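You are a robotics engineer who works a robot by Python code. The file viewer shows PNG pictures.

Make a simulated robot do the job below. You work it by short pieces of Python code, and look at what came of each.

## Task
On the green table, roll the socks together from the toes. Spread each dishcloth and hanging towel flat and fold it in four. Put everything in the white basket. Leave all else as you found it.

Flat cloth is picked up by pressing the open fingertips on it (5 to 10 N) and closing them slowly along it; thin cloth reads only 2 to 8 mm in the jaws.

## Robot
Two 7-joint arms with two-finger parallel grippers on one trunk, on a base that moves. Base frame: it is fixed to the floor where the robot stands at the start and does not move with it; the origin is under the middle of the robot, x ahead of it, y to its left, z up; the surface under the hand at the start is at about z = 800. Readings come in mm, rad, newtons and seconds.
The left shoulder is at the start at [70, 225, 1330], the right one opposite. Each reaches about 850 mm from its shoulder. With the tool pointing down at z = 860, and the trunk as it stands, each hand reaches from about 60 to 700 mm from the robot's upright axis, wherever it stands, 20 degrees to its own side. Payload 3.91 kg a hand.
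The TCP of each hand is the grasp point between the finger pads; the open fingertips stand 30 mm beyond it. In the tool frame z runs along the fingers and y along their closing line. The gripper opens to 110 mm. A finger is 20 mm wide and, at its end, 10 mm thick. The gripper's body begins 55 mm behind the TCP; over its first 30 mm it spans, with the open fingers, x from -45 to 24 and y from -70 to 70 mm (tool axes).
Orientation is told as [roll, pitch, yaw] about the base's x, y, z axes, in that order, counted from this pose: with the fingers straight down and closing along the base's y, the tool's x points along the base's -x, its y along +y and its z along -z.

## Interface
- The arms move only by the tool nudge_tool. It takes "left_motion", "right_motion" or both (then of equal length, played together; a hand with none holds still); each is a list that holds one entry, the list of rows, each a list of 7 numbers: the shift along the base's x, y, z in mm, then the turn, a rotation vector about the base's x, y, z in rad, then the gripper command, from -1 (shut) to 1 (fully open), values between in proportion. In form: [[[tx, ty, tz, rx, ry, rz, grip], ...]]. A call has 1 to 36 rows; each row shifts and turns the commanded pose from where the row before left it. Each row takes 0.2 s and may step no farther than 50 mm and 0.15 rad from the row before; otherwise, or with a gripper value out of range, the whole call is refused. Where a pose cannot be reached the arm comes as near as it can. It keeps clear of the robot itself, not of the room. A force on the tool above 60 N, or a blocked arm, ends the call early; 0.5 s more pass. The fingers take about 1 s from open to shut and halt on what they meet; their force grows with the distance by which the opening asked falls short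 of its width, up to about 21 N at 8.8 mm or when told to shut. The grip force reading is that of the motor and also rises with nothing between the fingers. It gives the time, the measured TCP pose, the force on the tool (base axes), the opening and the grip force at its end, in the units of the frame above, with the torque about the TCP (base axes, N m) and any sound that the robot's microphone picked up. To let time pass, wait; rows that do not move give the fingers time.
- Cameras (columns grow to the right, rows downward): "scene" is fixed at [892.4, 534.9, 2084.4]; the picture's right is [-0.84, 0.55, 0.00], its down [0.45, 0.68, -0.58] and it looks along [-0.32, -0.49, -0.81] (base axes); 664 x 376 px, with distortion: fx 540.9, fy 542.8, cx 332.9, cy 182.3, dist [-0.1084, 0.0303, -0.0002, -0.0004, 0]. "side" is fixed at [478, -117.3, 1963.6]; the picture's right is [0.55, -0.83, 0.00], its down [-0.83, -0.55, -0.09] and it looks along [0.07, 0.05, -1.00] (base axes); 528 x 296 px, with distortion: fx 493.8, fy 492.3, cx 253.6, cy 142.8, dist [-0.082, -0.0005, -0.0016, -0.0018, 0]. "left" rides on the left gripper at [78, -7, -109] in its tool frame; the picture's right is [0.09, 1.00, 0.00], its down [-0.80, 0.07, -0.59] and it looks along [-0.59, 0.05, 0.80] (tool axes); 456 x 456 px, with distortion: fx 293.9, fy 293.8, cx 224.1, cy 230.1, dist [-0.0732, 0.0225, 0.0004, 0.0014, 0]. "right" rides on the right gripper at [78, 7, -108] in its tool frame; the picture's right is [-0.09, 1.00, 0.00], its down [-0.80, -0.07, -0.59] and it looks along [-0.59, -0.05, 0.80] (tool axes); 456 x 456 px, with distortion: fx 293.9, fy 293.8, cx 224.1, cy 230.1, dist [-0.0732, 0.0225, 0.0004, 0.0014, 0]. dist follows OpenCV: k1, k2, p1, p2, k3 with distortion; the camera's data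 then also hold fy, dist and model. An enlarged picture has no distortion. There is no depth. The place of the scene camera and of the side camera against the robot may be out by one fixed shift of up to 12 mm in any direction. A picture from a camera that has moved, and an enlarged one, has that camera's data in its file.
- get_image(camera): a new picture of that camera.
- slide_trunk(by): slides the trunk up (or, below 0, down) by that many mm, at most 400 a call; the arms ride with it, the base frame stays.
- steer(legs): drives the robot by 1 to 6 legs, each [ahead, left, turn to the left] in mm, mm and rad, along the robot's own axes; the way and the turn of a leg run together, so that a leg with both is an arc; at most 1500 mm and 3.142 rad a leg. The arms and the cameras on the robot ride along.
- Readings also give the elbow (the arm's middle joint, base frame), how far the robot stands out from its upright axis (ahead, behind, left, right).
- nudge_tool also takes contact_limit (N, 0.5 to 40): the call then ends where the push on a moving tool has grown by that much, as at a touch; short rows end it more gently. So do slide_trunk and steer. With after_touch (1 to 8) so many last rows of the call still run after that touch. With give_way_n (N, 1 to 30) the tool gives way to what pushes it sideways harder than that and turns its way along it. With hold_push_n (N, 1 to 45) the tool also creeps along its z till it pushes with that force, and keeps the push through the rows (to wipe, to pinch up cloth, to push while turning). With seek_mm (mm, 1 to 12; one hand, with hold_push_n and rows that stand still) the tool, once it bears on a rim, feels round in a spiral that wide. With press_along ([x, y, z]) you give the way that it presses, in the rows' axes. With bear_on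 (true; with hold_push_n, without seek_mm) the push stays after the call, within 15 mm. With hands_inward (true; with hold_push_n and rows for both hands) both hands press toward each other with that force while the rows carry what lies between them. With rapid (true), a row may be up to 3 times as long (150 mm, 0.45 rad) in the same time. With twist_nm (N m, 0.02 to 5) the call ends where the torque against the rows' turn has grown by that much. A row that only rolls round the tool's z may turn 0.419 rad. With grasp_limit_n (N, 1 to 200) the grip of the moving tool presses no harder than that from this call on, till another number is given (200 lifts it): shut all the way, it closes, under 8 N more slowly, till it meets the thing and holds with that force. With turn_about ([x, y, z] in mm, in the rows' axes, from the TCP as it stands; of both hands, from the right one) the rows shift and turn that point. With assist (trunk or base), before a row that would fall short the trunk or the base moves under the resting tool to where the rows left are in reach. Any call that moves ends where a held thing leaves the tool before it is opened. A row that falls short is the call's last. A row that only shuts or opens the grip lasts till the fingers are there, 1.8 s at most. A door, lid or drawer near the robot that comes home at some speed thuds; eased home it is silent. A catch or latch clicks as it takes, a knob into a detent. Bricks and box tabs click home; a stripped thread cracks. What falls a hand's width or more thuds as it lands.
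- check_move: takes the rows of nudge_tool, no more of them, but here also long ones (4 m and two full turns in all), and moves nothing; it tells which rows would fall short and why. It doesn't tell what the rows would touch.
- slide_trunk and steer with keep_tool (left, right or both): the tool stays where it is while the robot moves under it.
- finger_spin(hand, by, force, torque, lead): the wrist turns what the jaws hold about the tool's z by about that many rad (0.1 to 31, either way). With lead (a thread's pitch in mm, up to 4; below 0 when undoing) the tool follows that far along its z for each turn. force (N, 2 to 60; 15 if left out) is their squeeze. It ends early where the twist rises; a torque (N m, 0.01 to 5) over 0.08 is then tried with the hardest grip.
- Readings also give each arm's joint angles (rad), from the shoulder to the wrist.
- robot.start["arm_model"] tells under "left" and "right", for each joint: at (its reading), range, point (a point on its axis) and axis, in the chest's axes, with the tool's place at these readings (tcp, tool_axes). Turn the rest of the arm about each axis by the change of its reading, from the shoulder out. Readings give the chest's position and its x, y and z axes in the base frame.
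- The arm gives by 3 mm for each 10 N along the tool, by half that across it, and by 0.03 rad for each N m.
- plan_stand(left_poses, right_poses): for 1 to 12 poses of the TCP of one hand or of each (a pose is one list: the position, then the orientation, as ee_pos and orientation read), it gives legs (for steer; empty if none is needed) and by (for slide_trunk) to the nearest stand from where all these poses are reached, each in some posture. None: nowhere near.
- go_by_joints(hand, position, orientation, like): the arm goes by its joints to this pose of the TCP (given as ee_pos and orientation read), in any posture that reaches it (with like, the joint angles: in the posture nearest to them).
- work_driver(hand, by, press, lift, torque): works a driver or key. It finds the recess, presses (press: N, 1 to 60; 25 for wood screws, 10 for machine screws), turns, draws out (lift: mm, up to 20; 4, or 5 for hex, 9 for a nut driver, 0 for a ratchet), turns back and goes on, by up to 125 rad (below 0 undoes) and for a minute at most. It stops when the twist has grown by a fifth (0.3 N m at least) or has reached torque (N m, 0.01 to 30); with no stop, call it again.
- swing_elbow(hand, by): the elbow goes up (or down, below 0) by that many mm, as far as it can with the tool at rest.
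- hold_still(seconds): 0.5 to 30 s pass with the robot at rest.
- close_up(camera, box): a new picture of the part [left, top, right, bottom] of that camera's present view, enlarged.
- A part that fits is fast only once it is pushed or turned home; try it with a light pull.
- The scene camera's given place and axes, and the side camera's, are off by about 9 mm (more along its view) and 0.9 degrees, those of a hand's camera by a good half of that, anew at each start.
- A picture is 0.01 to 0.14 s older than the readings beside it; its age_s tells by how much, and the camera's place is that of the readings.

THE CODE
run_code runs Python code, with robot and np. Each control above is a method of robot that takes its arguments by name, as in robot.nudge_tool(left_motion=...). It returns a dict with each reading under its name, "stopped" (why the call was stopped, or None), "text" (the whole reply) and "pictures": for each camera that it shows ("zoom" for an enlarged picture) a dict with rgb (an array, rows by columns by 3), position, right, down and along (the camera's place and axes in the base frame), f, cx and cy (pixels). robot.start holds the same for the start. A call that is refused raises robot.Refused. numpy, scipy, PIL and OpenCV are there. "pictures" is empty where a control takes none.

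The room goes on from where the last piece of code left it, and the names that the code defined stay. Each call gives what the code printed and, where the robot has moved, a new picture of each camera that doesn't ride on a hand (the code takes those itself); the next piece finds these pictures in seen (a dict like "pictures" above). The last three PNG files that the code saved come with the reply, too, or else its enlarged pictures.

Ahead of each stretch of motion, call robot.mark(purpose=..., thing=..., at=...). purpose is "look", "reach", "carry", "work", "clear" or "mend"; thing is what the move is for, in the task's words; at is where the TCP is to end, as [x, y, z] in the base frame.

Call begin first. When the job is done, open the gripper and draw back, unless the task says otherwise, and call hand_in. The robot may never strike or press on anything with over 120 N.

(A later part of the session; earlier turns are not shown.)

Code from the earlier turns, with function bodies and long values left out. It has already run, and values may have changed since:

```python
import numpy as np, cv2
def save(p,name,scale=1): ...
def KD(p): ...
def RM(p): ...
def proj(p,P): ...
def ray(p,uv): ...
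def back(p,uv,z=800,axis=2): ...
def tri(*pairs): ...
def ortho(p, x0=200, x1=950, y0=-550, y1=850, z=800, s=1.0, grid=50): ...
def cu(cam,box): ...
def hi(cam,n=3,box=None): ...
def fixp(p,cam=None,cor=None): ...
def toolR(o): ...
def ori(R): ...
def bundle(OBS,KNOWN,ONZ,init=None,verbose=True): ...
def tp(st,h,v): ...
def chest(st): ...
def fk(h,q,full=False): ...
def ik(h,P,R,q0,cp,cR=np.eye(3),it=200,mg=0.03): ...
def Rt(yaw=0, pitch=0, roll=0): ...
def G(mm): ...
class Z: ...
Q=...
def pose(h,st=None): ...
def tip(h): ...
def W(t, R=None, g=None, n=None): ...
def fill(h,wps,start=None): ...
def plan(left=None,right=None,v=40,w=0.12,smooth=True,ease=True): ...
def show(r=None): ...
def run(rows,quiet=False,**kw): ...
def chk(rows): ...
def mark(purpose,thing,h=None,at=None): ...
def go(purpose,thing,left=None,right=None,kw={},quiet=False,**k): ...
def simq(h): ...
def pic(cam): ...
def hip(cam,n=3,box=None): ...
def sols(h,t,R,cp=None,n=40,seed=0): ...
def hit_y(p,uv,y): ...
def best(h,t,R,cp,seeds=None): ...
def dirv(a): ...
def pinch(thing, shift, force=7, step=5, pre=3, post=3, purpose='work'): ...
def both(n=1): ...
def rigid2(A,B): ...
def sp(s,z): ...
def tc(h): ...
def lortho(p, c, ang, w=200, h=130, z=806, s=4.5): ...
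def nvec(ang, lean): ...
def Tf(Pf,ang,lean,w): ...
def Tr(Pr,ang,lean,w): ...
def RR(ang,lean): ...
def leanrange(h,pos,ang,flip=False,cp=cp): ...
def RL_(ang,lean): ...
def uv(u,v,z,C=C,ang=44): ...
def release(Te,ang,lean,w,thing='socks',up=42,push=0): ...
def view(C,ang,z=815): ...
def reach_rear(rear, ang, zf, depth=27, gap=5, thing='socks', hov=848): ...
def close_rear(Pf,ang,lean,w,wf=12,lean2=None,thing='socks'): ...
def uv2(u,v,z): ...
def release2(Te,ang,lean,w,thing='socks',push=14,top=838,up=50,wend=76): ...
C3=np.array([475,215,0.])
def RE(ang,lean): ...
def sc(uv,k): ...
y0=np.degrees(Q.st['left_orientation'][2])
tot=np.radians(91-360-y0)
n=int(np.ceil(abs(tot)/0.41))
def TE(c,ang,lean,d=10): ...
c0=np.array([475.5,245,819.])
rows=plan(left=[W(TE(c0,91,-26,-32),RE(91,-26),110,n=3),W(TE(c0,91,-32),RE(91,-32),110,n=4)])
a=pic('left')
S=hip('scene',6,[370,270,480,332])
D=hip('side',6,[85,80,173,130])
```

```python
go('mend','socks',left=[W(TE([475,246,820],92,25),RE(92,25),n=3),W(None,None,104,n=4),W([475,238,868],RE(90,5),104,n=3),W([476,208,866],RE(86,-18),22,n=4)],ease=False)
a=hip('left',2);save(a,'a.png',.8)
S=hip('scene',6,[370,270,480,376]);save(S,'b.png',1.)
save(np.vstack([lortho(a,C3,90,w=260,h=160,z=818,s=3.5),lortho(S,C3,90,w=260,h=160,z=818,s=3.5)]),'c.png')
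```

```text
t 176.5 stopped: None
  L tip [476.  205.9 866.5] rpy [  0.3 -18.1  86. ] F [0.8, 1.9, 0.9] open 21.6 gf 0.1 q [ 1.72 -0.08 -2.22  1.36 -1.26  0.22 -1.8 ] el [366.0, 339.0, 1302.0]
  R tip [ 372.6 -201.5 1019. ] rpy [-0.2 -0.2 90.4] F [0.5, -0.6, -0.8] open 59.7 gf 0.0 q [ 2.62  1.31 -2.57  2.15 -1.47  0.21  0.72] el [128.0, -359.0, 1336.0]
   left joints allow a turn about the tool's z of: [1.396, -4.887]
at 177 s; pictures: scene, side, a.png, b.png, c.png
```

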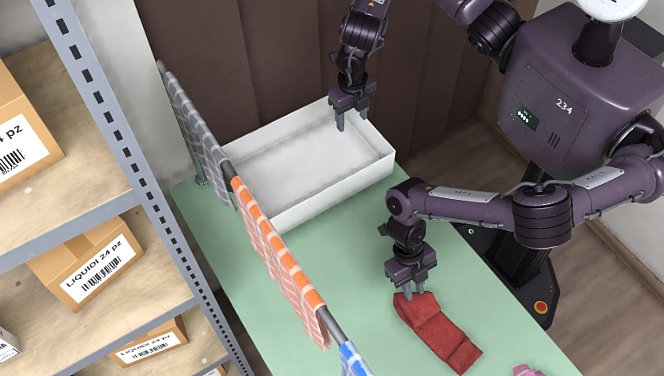

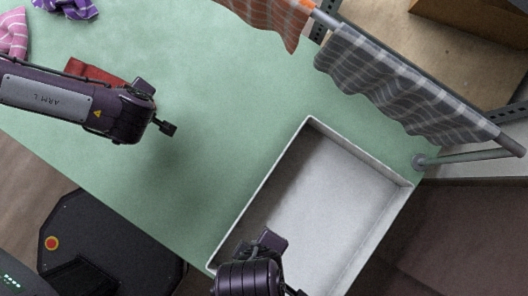

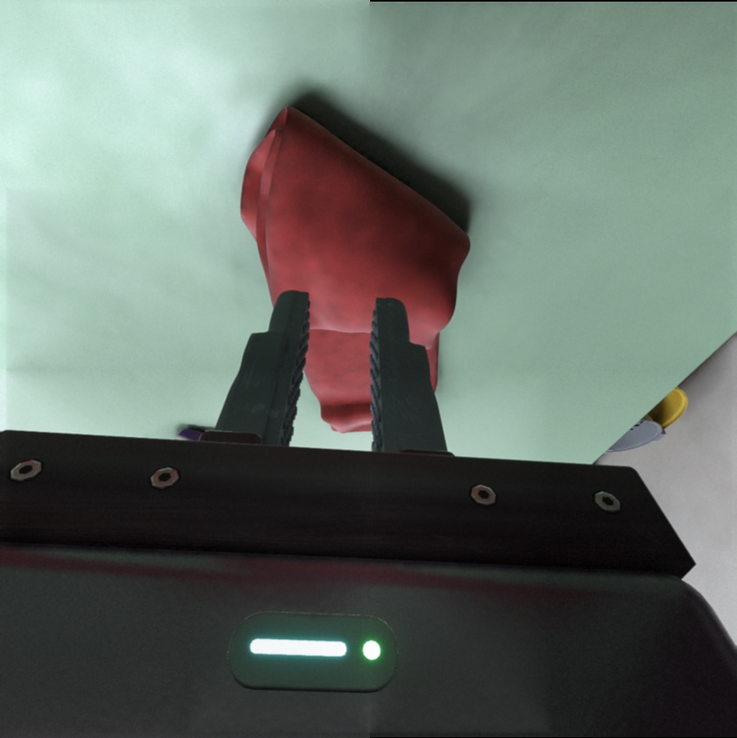

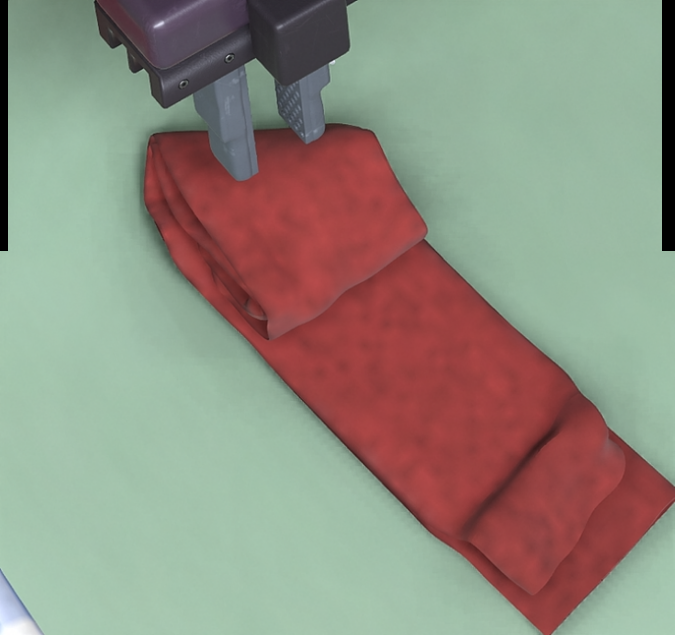

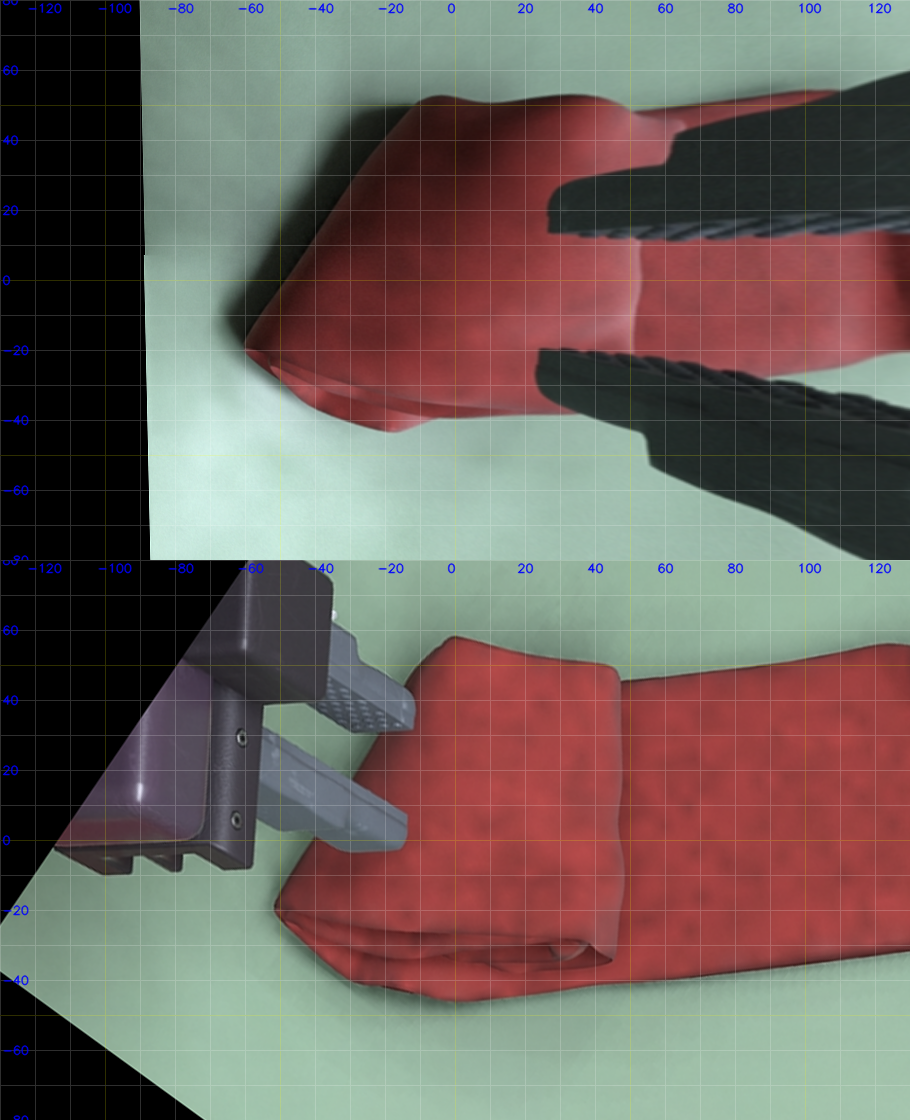

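```python
def u3(u,v,z): return uv(u,v,z,C3,90)
go('work','socks',left=[W(u3(-18,6,838),RE(76,-20),n=3),W(u3(-17,6,816),RE(76,-22),n=3),W(u3(-3,6,820),RE(78,-20),n=2),W(u3(16,6,832),RE(82,-14),n=3),W(u3(38,6,841),RE(86,-4),n=3)])
a=pic('left');save(a,'a.png',1.6)
S=hip('scene',6,[370,270,480,376]);save(S,'b.png',1.)
D=hip('side',6,[85,80,173,130]);save(D,'c.png',1.5)
```

```text
t 180.4 stopped: None
  L tip [469.  253.8 840.7] rpy [ 0.  -3.8 86.4] F [1.4, -1.0, 1.9] open 21.6 gf 0.1 q [ 1.73  0.28 -2.24  1.62 -1.    0.1  -1.89] el [361.0, 447.0, 1301.0]
  R tip [ 372.7 -201.2 1019.1] rpy [-0.2 -0.2 90.4] F [-0.1, -1.8, 0.1] open 59.7 gf 0.1 q [ 2.62  1.31 -2.57  2.15 -1.47  0.21  0.72] el [128.0, -359.0, 1336.0]
   left joints allow a turn about the tool's z of: [1.222, -5.061]
at 184 s; pictures: scene, side, a.png, b.png, c.png
```

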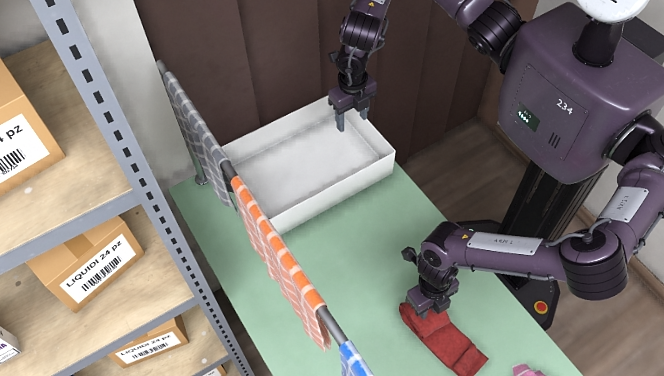

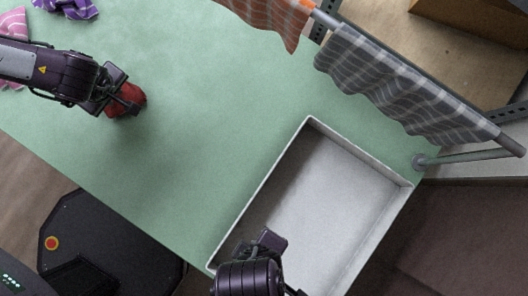

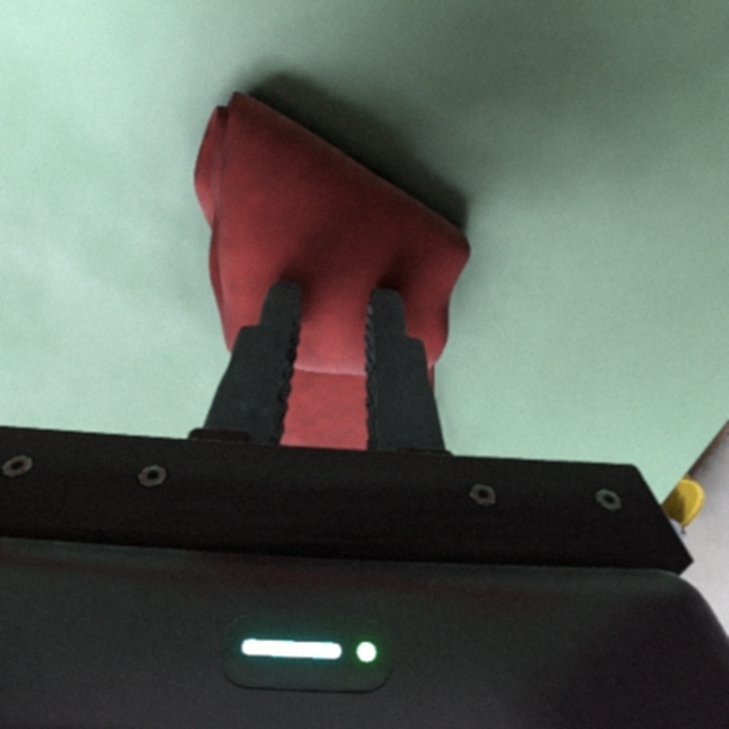

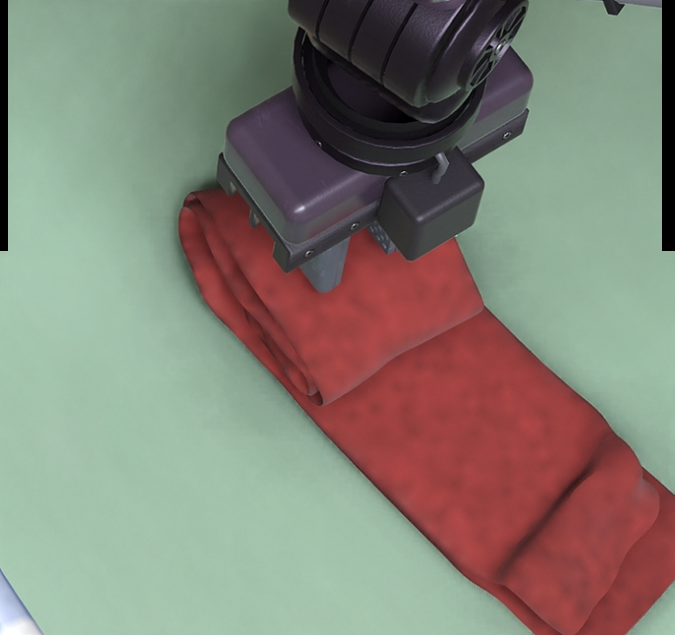

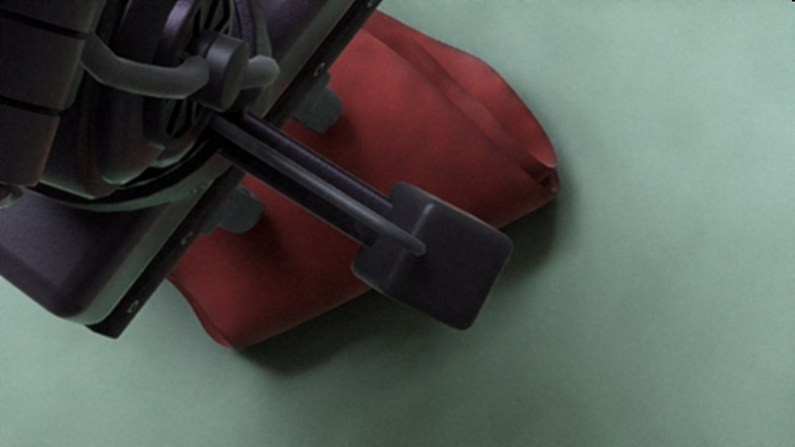

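```python
go('mend','socks',left=[W(u3(38,6,868),RE(100,0),50,n=2),W(u3(36,4,885),RR(80,0),92)])
C3=np.array([470,250,0.])
view(C3,90,z=818)
```

```text
t 187.1 stopped: None
  L tip [471.6 251.5 884.3] rpy [-1.0e-01 -2.0e-01  1.7e+02] F [0.1, 0.0, 0.7] open 92.9 gf 0.1 q [ 1.63  0.45 -1.95  1.65 -1.22  0.02 -0.55] el [348.0, 492.0, 1281.0]
  R tip [ 372.7 -201.3 1019. ] rpy [-0.2 -0.2 90.4] F [1.6, -3.1, 0.5] open 59.7 gf 0.0 q [ 2.61  1.31 -2.57  2.15 -1.46  0.2   0.72] el [128.0, -359.0, 1339.0]
   left joints allow a turn about the tool's z of: [2.793, -3.665]
at 187 s; pictures: scene, side, a.png, c.png
```

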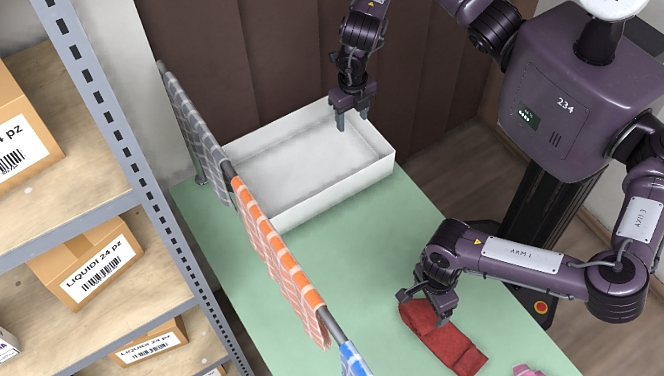

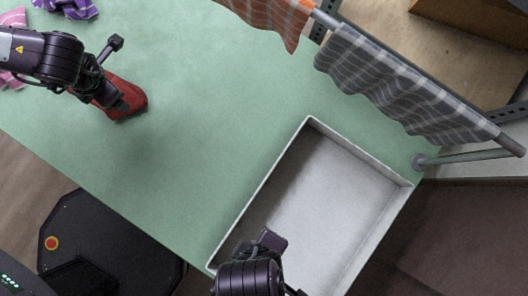

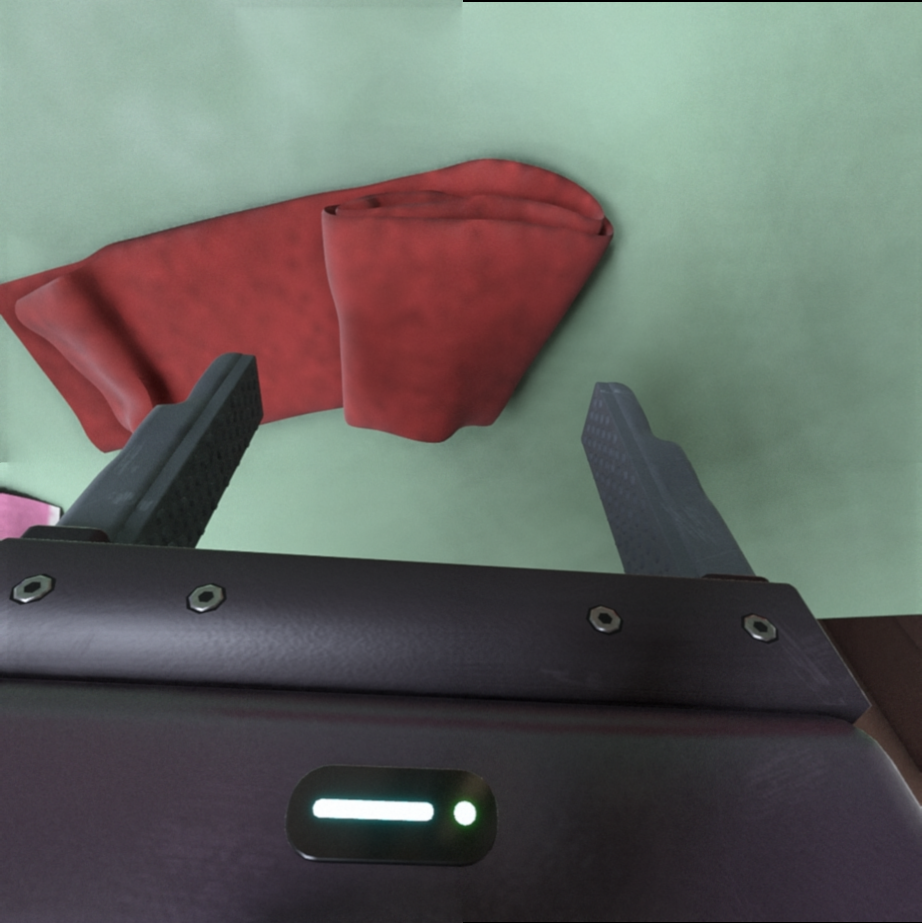

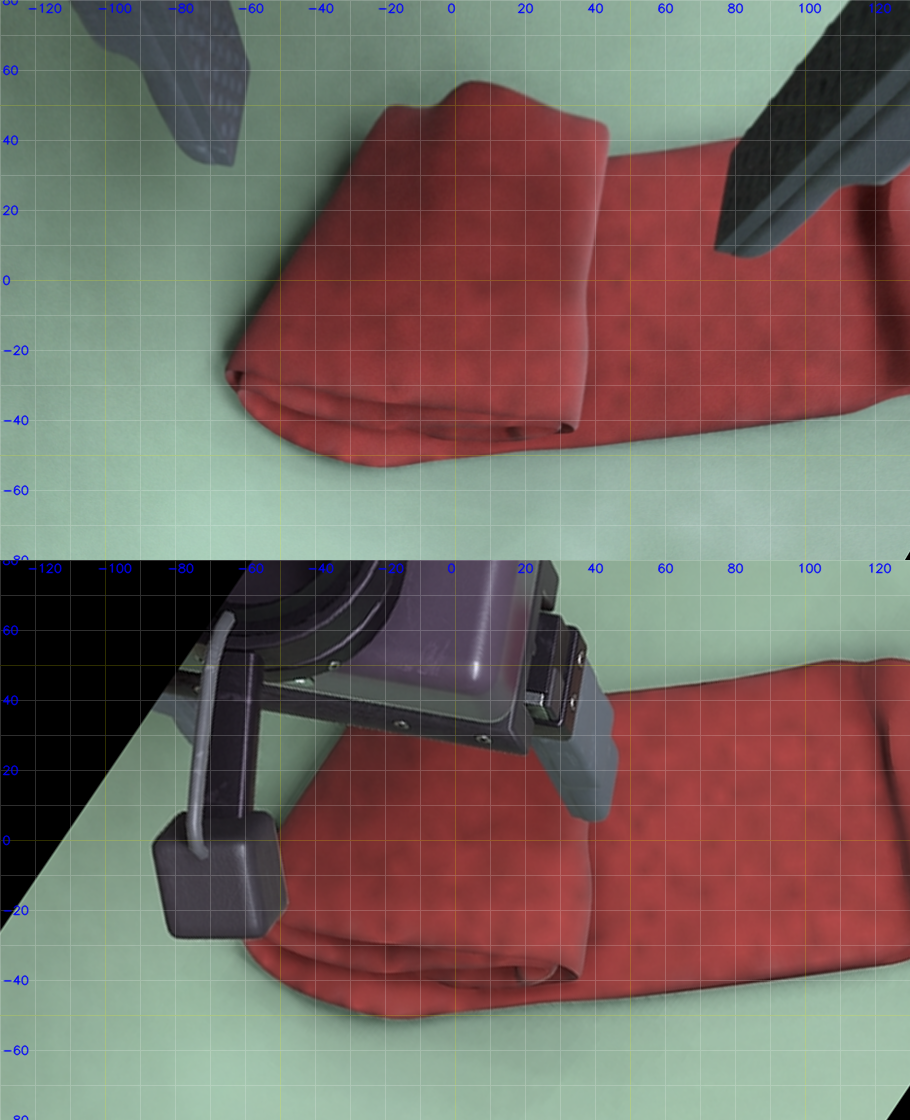

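```python
def u3(u,v,z): return uv(u,v,z,C3,90)
ang=78
T0=u3(-5,0,807.5)
go('reach','socks',left=[W(T0+[0,0,40],RR(ang,-2),102,n=2),W(T0,RR(ang,-4),102,n=4),W(None,n=1)])
if Q.st['left_ft_force'][2]<6:
    go('work','socks',left=[W(u3(0,0,807.5),RR(ang,-7),60,n=5),W(u3(4,0,810),RR(ang+2,-18),22,n=4),W(u3(4,0,811),RR(ang+4,-27),0,n=3),W(None,n=2)],ease=False,smooth=False)
a=hip('left',2);save(a,'b.png',.8)
S=hip('scene',6,[370,270,480,376]);save(S,'c.png',1.)
```

```text
t 188.8 stopped: None
  L tip [469.5 244.8 807.2] rpy [-3.90e+00 -1.00e-01  1.68e+02] F [1.6, -0.7, 1.8] open 102.9 gf 0.0 q [ 1.5   0.31 -2.06  1.5  -1.12 -0.07 -0.58] el [360.0, 454.0, 1243.0]
  R tip [ 372.7 -201.4 1019. ] rpy [-0.2 -0.2 90.4] F [0.9, -2.9, -0.2] open 59.7 gf 0.1 q [ 2.62  1.31 -2.57  2.15 -1.46  0.2   0.72] el [128.0, -359.0, 1339.0]
   left joints allow a turn about the tool's z of: [2.618, -3.665]
t 191.8 stopped: None
  L tip [469.6 253.9 811.5] rpy [-26.7   0.  171.6] F [1.8, 1.4, 1.4] open 13.2 gf 21.0 q [ 1.51 -0.05 -2.19  1.27 -1.4  -0.05 -0.35] el [368.0, 347.0, 1238.0]
  R tip [ 372.6 -200.8 1019.3] rpy [-0.2 -0.2 90.4] F [-1.8, -0.7, -0.1] open 59.7 gf 0.1 q [ 2.62  1.31 -2.57  2.15 -1.47  0.21  0.72] el [128.0, -359.0, 1337.0]
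   left joints allow a turn about the tool's z of: [2.793, -3.316]
at 192 s; pictures: scene, side, b.png, c.png
```

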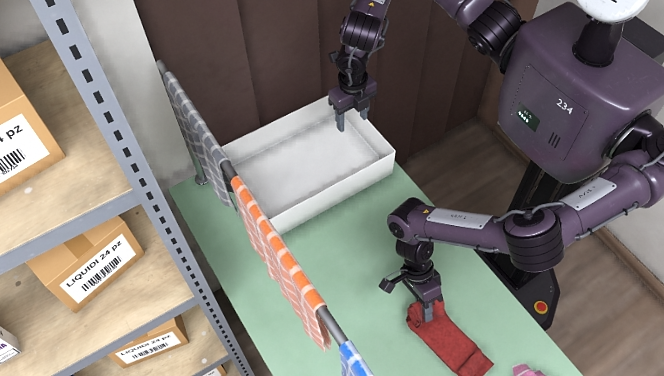

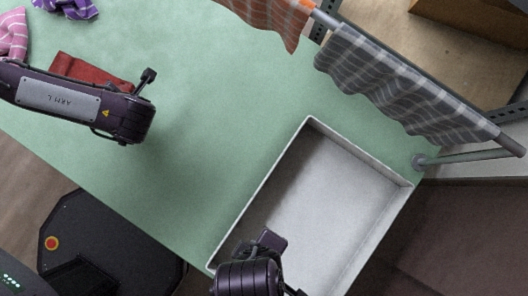

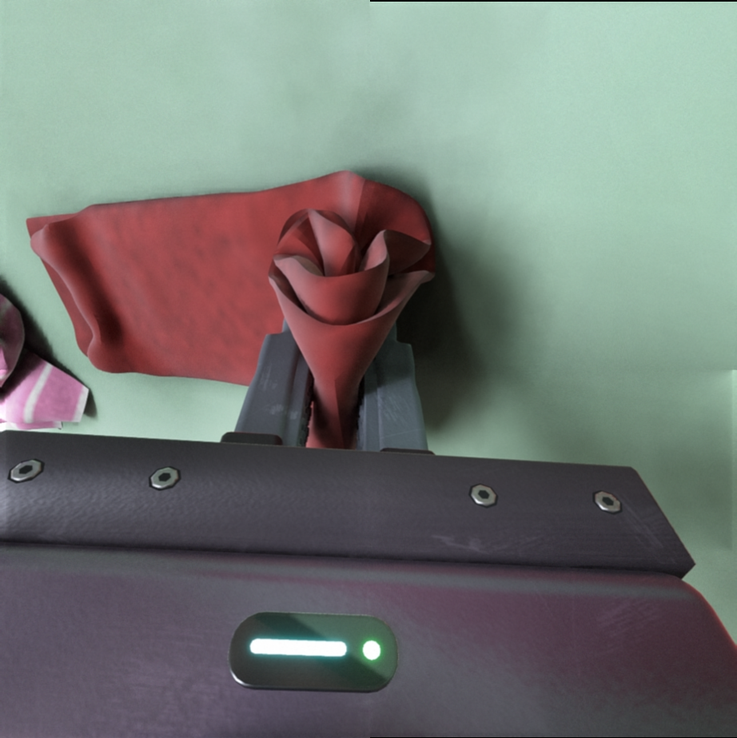

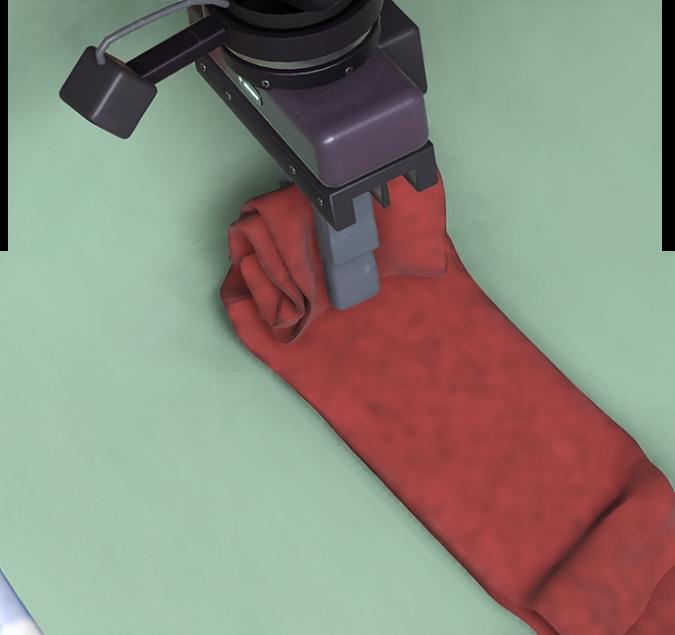

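```python
Te=np.array([470,236,828.])
go('work','socks',left=[W([470,244,830],RR(85,0),n=3),W([470,234,836],RR(90,32),n=3),W(Te,RR(92,57),n=3)])
a=pic('left');save(a,'a.png',1.6)
def PF(u,z): return np.array([470,236+u,z])
go('clear','socks',left=[W(Tf(PF(8,821),92,48,22),RR(92,48),27,n=2),W(Tf(PF(28,820),92,32,42),RR(92,32),48,n=3),W(Tf(PF(58,821),92,20,66),RR(92,20),70,n=3),W(None,n=1)],ease=False)
a=pic('left');save(a,'b.png',1.6)
S=hip('scene',6,[370,270,480,376]);save(S,'c.png',1.)
```

```text
t 195.8 stopped: None
  L tip [470.2 236.  827.7] rpy [  56.4   -0.2 -177.8] F [0.2, -1.3, 1.2] open 12.2 gf 20.6 q [ 1.15  0.89 -1.88  1.52 -0.3   0.56 -0.82] el [255.0, 599.0, 1183.0]
  R tip [ 372.7 -200.8 1019.2] rpy [-0.2 -0.2 90.4] F [-1.1, -0.8, -0.6] open 59.7 gf 0.0 q [ 2.62  1.31 -2.57  2.15 -1.46  0.2   0.72] el [128.0, -359.0, 1338.0]
   left joints allow a turn about the tool's z of: [2.618, -4.363]
t 197.8 stopped: None
  L tip [471.4 261.7 832.8] rpy [  20.1   -0.2 -177.8] F [-0.8, -2.2, 2.0] open 70.2 gf 0.0 q [ 1.48  0.72 -1.99  1.68 -0.81  0.08 -0.6 ] el [305.0, 564.0, 1242.0]
  R tip [ 372.8 -201.5 1018.9] rpy [-0.2 -0.2 90.4] F [0.4, -1.1, 1.2] open 59.7 gf 0.0 q [ 2.62  1.31 -2.57  2.15 -1.47  0.2   0.72] el [128.0, -359.0, 1337.0]
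   left joints allow a turn about the tool's z of: [2.618, -3.84]
at 201 s; pictures: scene, side, a.png, b.png, c.png
```

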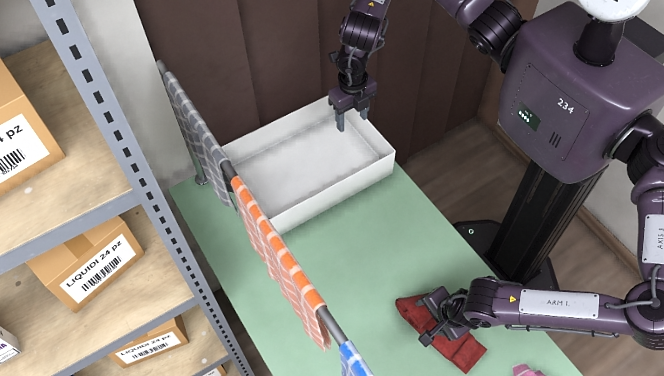

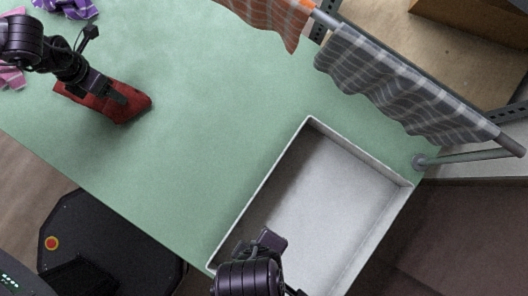

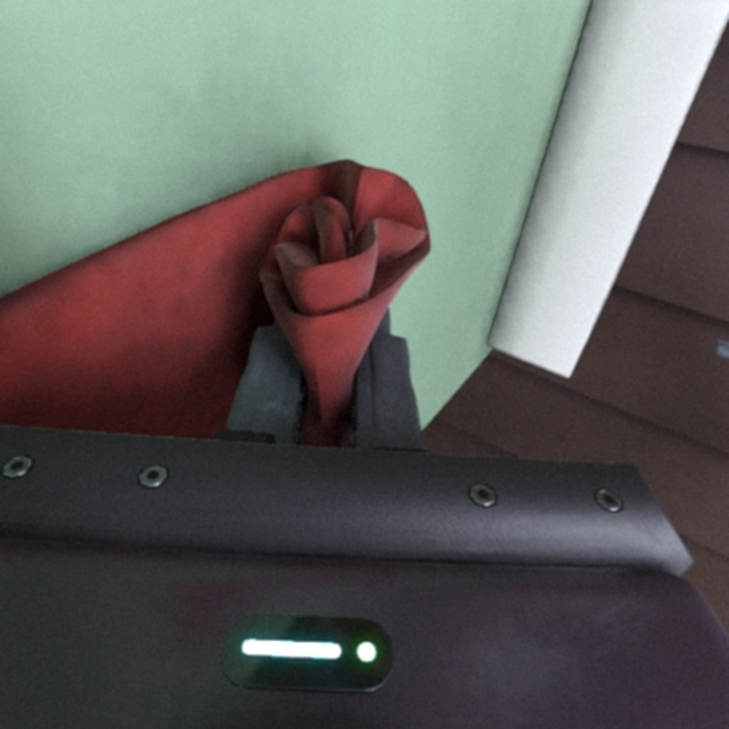

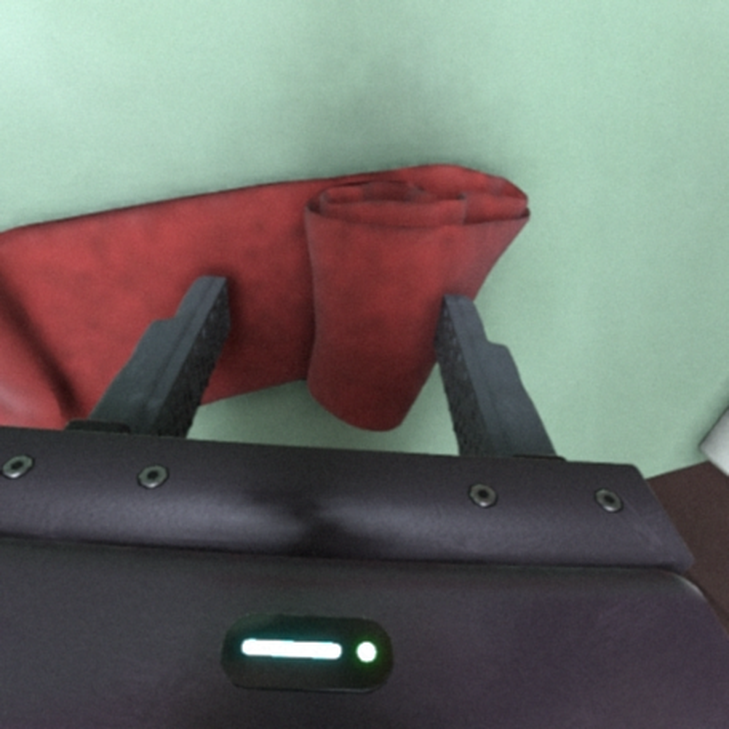

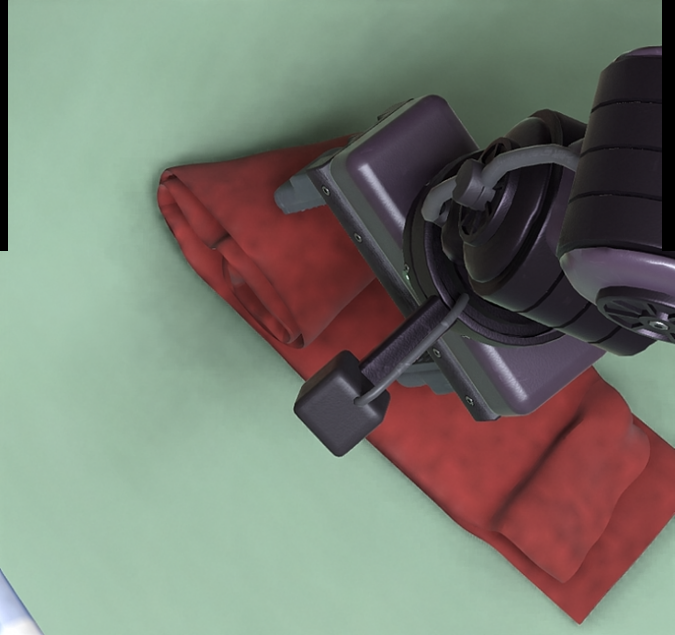

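```python
go('mend','socks',left=[W([473,258,868],RR(88,12),66,n=2),W([486,215,880],RR(62,-8),34,n=3)])
C3=np.array([470,230,0.])
view(C3,90,z=815)
D=hip('side',6,[85,80,173,130]);save(D,'b.png',1.5)
```

```text
t 202.8 stopped: None
  L tip [486.  215.2 879.8] rpy [ -7.8   0.  151.9] F [-0.3, -0.7, 1.9] open 34.0 gf 0.0 q [ 1.7   0.2  -2.07  1.54 -1.2   0.05 -0.72] el [366.0, 420.0, 1299.0]
  R tip [ 372.7 -201.  1019.2] rpy [-0.2 -0.2 90.4] F [0.0, 0.8, 0.8] open 59.7 gf 0.0 q [ 2.63  1.31 -2.58  2.15 -1.46  0.2   0.72] el [128.0, -358.0, 1339.0]
   left joints allow a turn about the tool's z of: [2.443, -3.84]
at 203 s; pictures: scene, side, a.png, c.png, b.png
```

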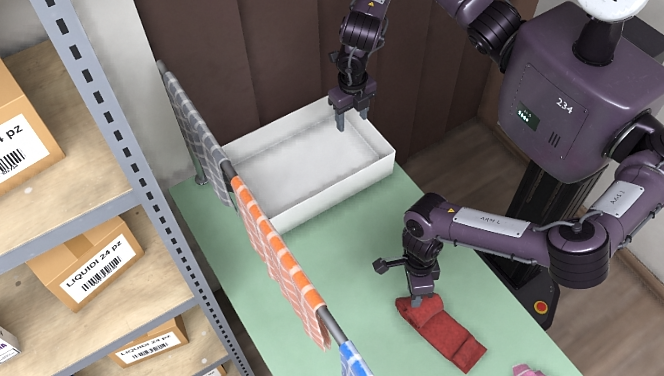

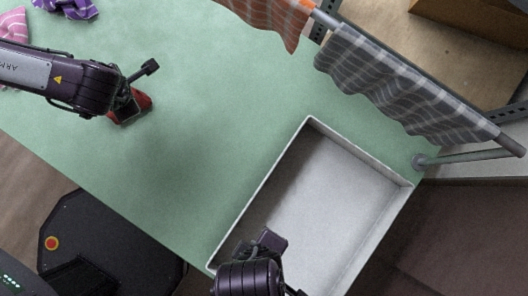

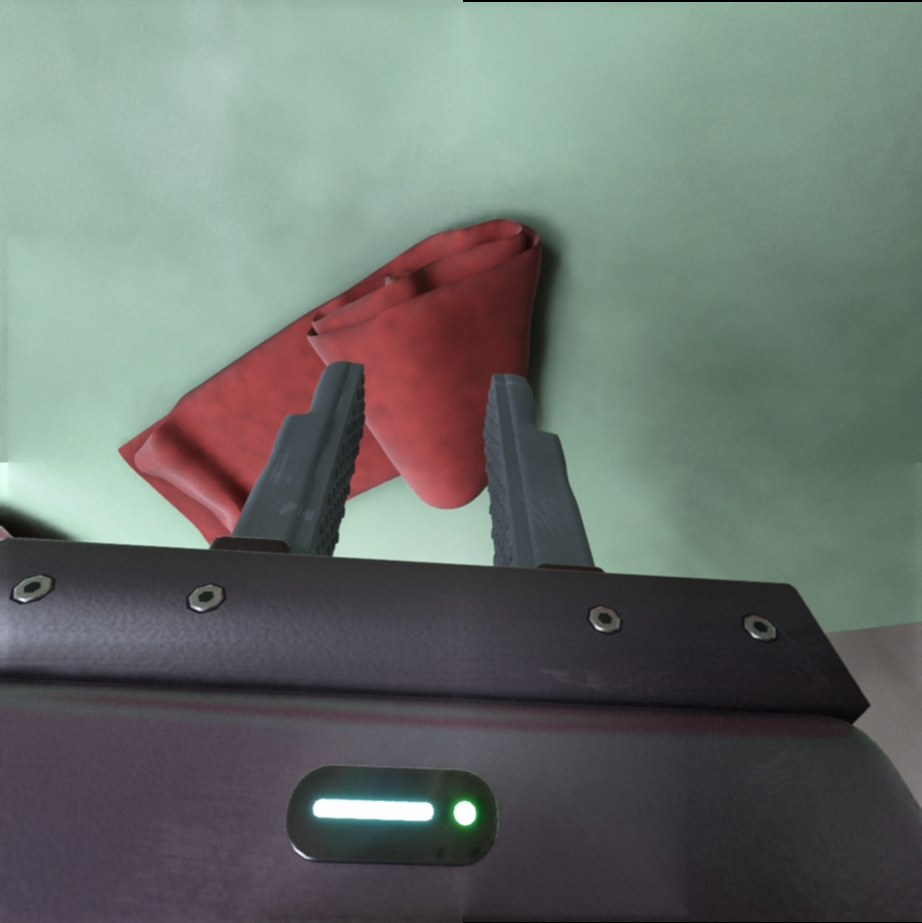

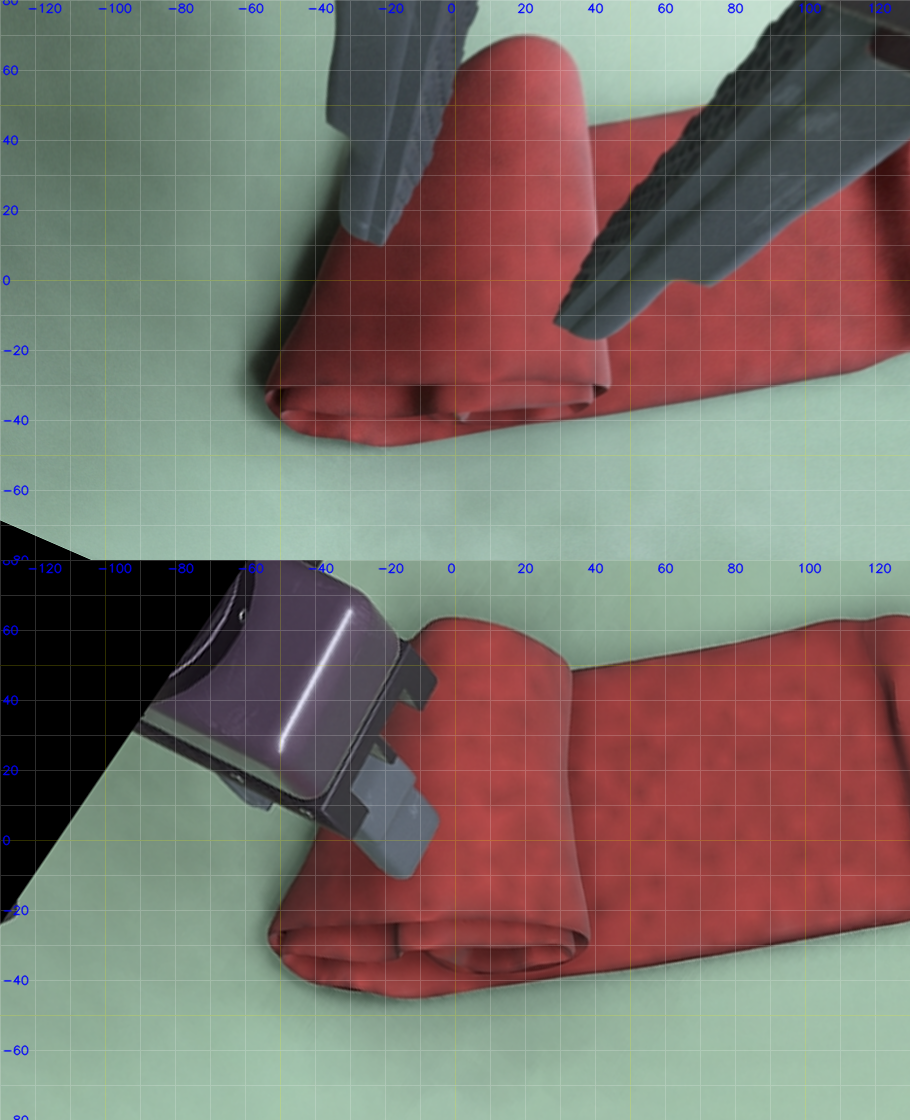

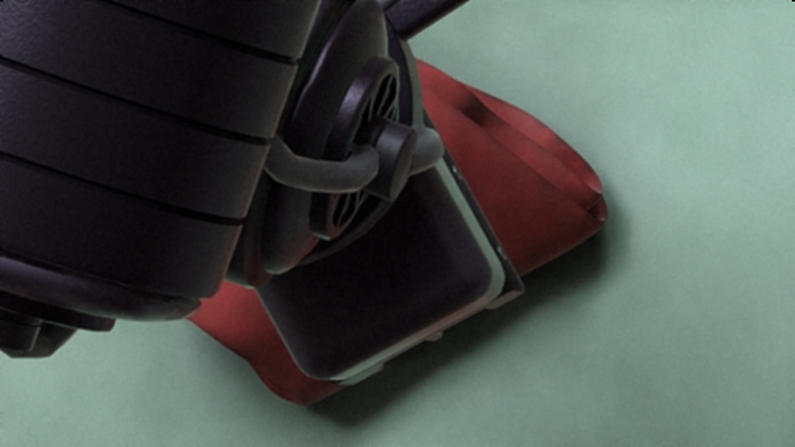

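```python
def u3(u,v,z): return uv(u,v,z,C3,90)
RL_=RR
Pf,lean,w=reach_rear(u3(-41,-6,0),66,813,depth=23,gap=6,hov=845)
a=hip('left',3,[110,40,350,290]);save(a,'a.png',1.)
if Q.st['left_ft_force'][2]<9:
    close_rear(Pf,66,lean,w,wf=9,lean2=-22)
    a=hip('left',3,[110,40,350,290]);save(a,'b.png',1.)
S=hip('scene',6,[370,270,480,376]);save(S,'c.png',1.)
```

```text
t 204.9 stopped: None
  L tip [479.5 196.1 809.2] rpy [-1.63e+01 -1.00e-01  1.56e+02] F [-0.1, -1.7, 4.5] open 31.1 gf 0.1 q [ 1.54 -0.04 -2.16  1.32 -1.22 -0.05 -0.6 ] el [369.0, 351.0, 1249.0]
  R tip [ 372.6 -201.4 1019. ] rpy [-0.2 -0.2 90.4] F [0.8, 0.4, 1.3] open 59.7 gf 0.1 q [ 2.62  1.31 -2.58  2.15 -1.46  0.2   0.72] el [128.0, -358.0, 1339.0]
   left joints allow a turn about the tool's z of: [2.618, -3.665]
lean -16.336042889718467 w 30.220026472523152
t 208.3 stopped: None
  L tip [483.7 206.8 810.9] rpy [-22.2   0.2 156. ] F [0.3, -2.1, 3.3] open 6.2 gf 12.2 q [ 1.53 -0.1  -2.2   1.28 -1.28 -0.08 -0.56] el [366.0, 334.0, 1247.0]
  R tip [ 372.6 -201.4 1019.1] rpy [-0.2 -0.2 90.4] F [1.0, 0.4, 1.6] open 59.7 gf 0.1 q [ 2.62  1.31 -2.58  2.15 -1.46  0.2   0.72] el [128.0, -358.0, 1339.0]
   left joints allow a turn about the tool's z of: [2.618, -3.665]
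at 208 s; pictures: scene, side, a.png, b.png, c.png
```

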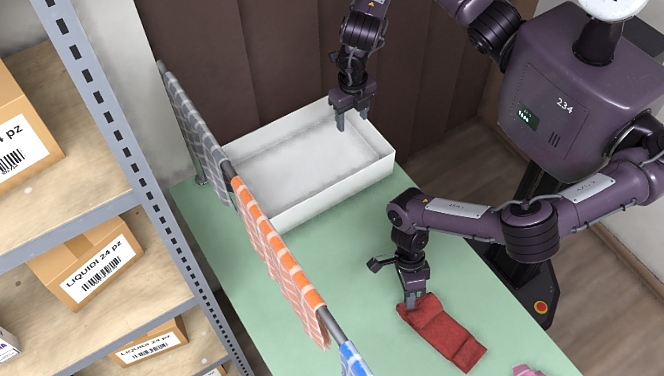

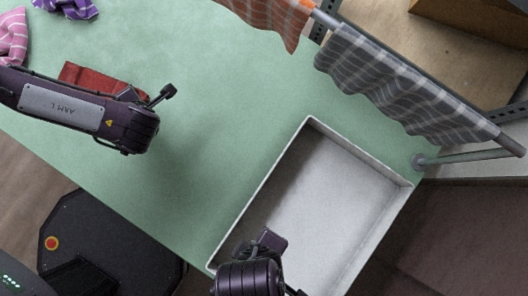

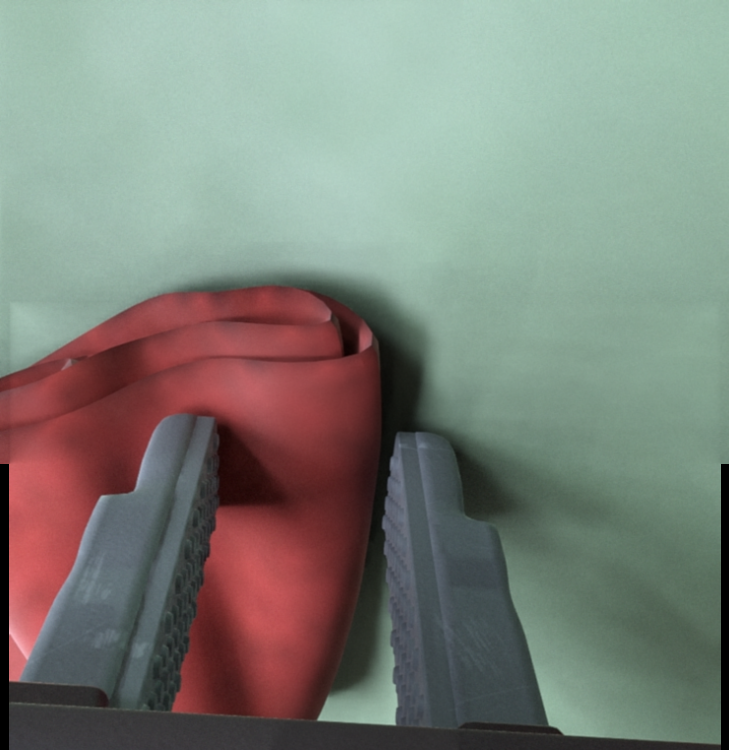

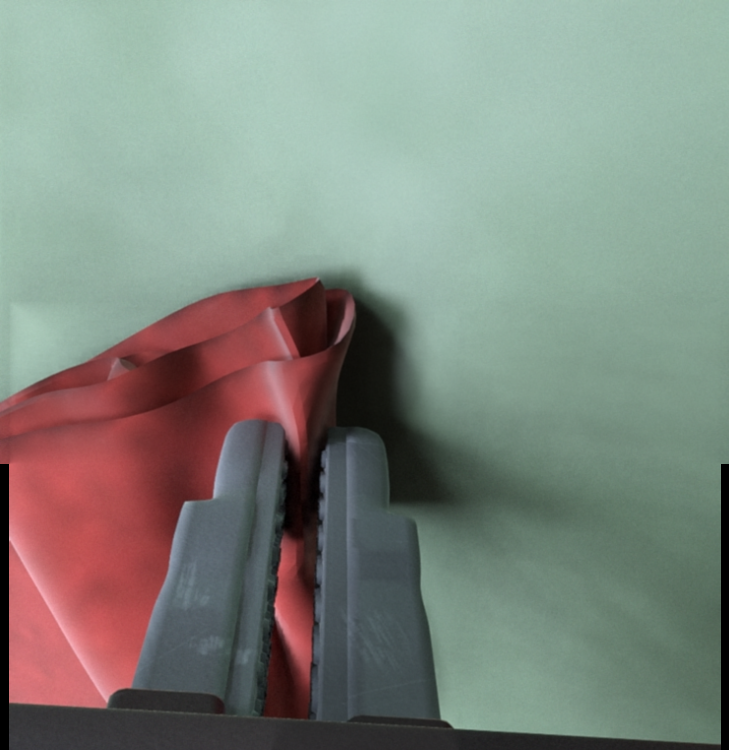

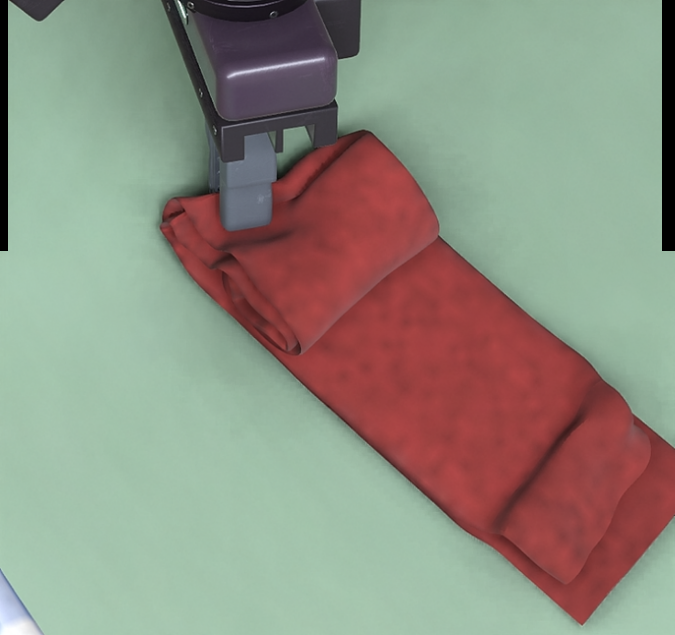

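```python
go('work','socks',left=[W([483,219,843],RR(73,-5),n=3),W([481,255,864],RR(86,18),n=3),W([479,285,862],RR(94,34),n=2)])
a=hip('left',2);save(a,'a.png',.8)
S=hip('scene',6,[370,270,480,376]);save(S,'b.png',1.)
D=hip('side',6,[75,70,163,120]);save(D,'c.png',1.5)
```

```text
t 211.5 stopped: None
  L tip [478.4 284.6 862.2] rpy [ 3.400e+01  1.000e-01 -1.764e+02] F [1.2, -0.2, 1.4] open 5.1 gf 21.0 q [ 1.45  0.94 -1.94  1.71 -0.68  0.27 -0.72] el [260.0, 609.0, 1240.0]
  R tip [ 372.7 -200.7 1019.2] rpy [-0.2 -0.2 90.4] F [0.0, -0.2, 1.1] open 59.7 gf 0.0 q [ 2.62  1.31 -2.58  2.15 -1.46  0.2   0.72] el [128.0, -359.0, 1338.0]
   left joints allow a turn about the tool's z of: [2.443, -4.014]
at 212 s; pictures: scene, side, a.png, b.png, c.png
```

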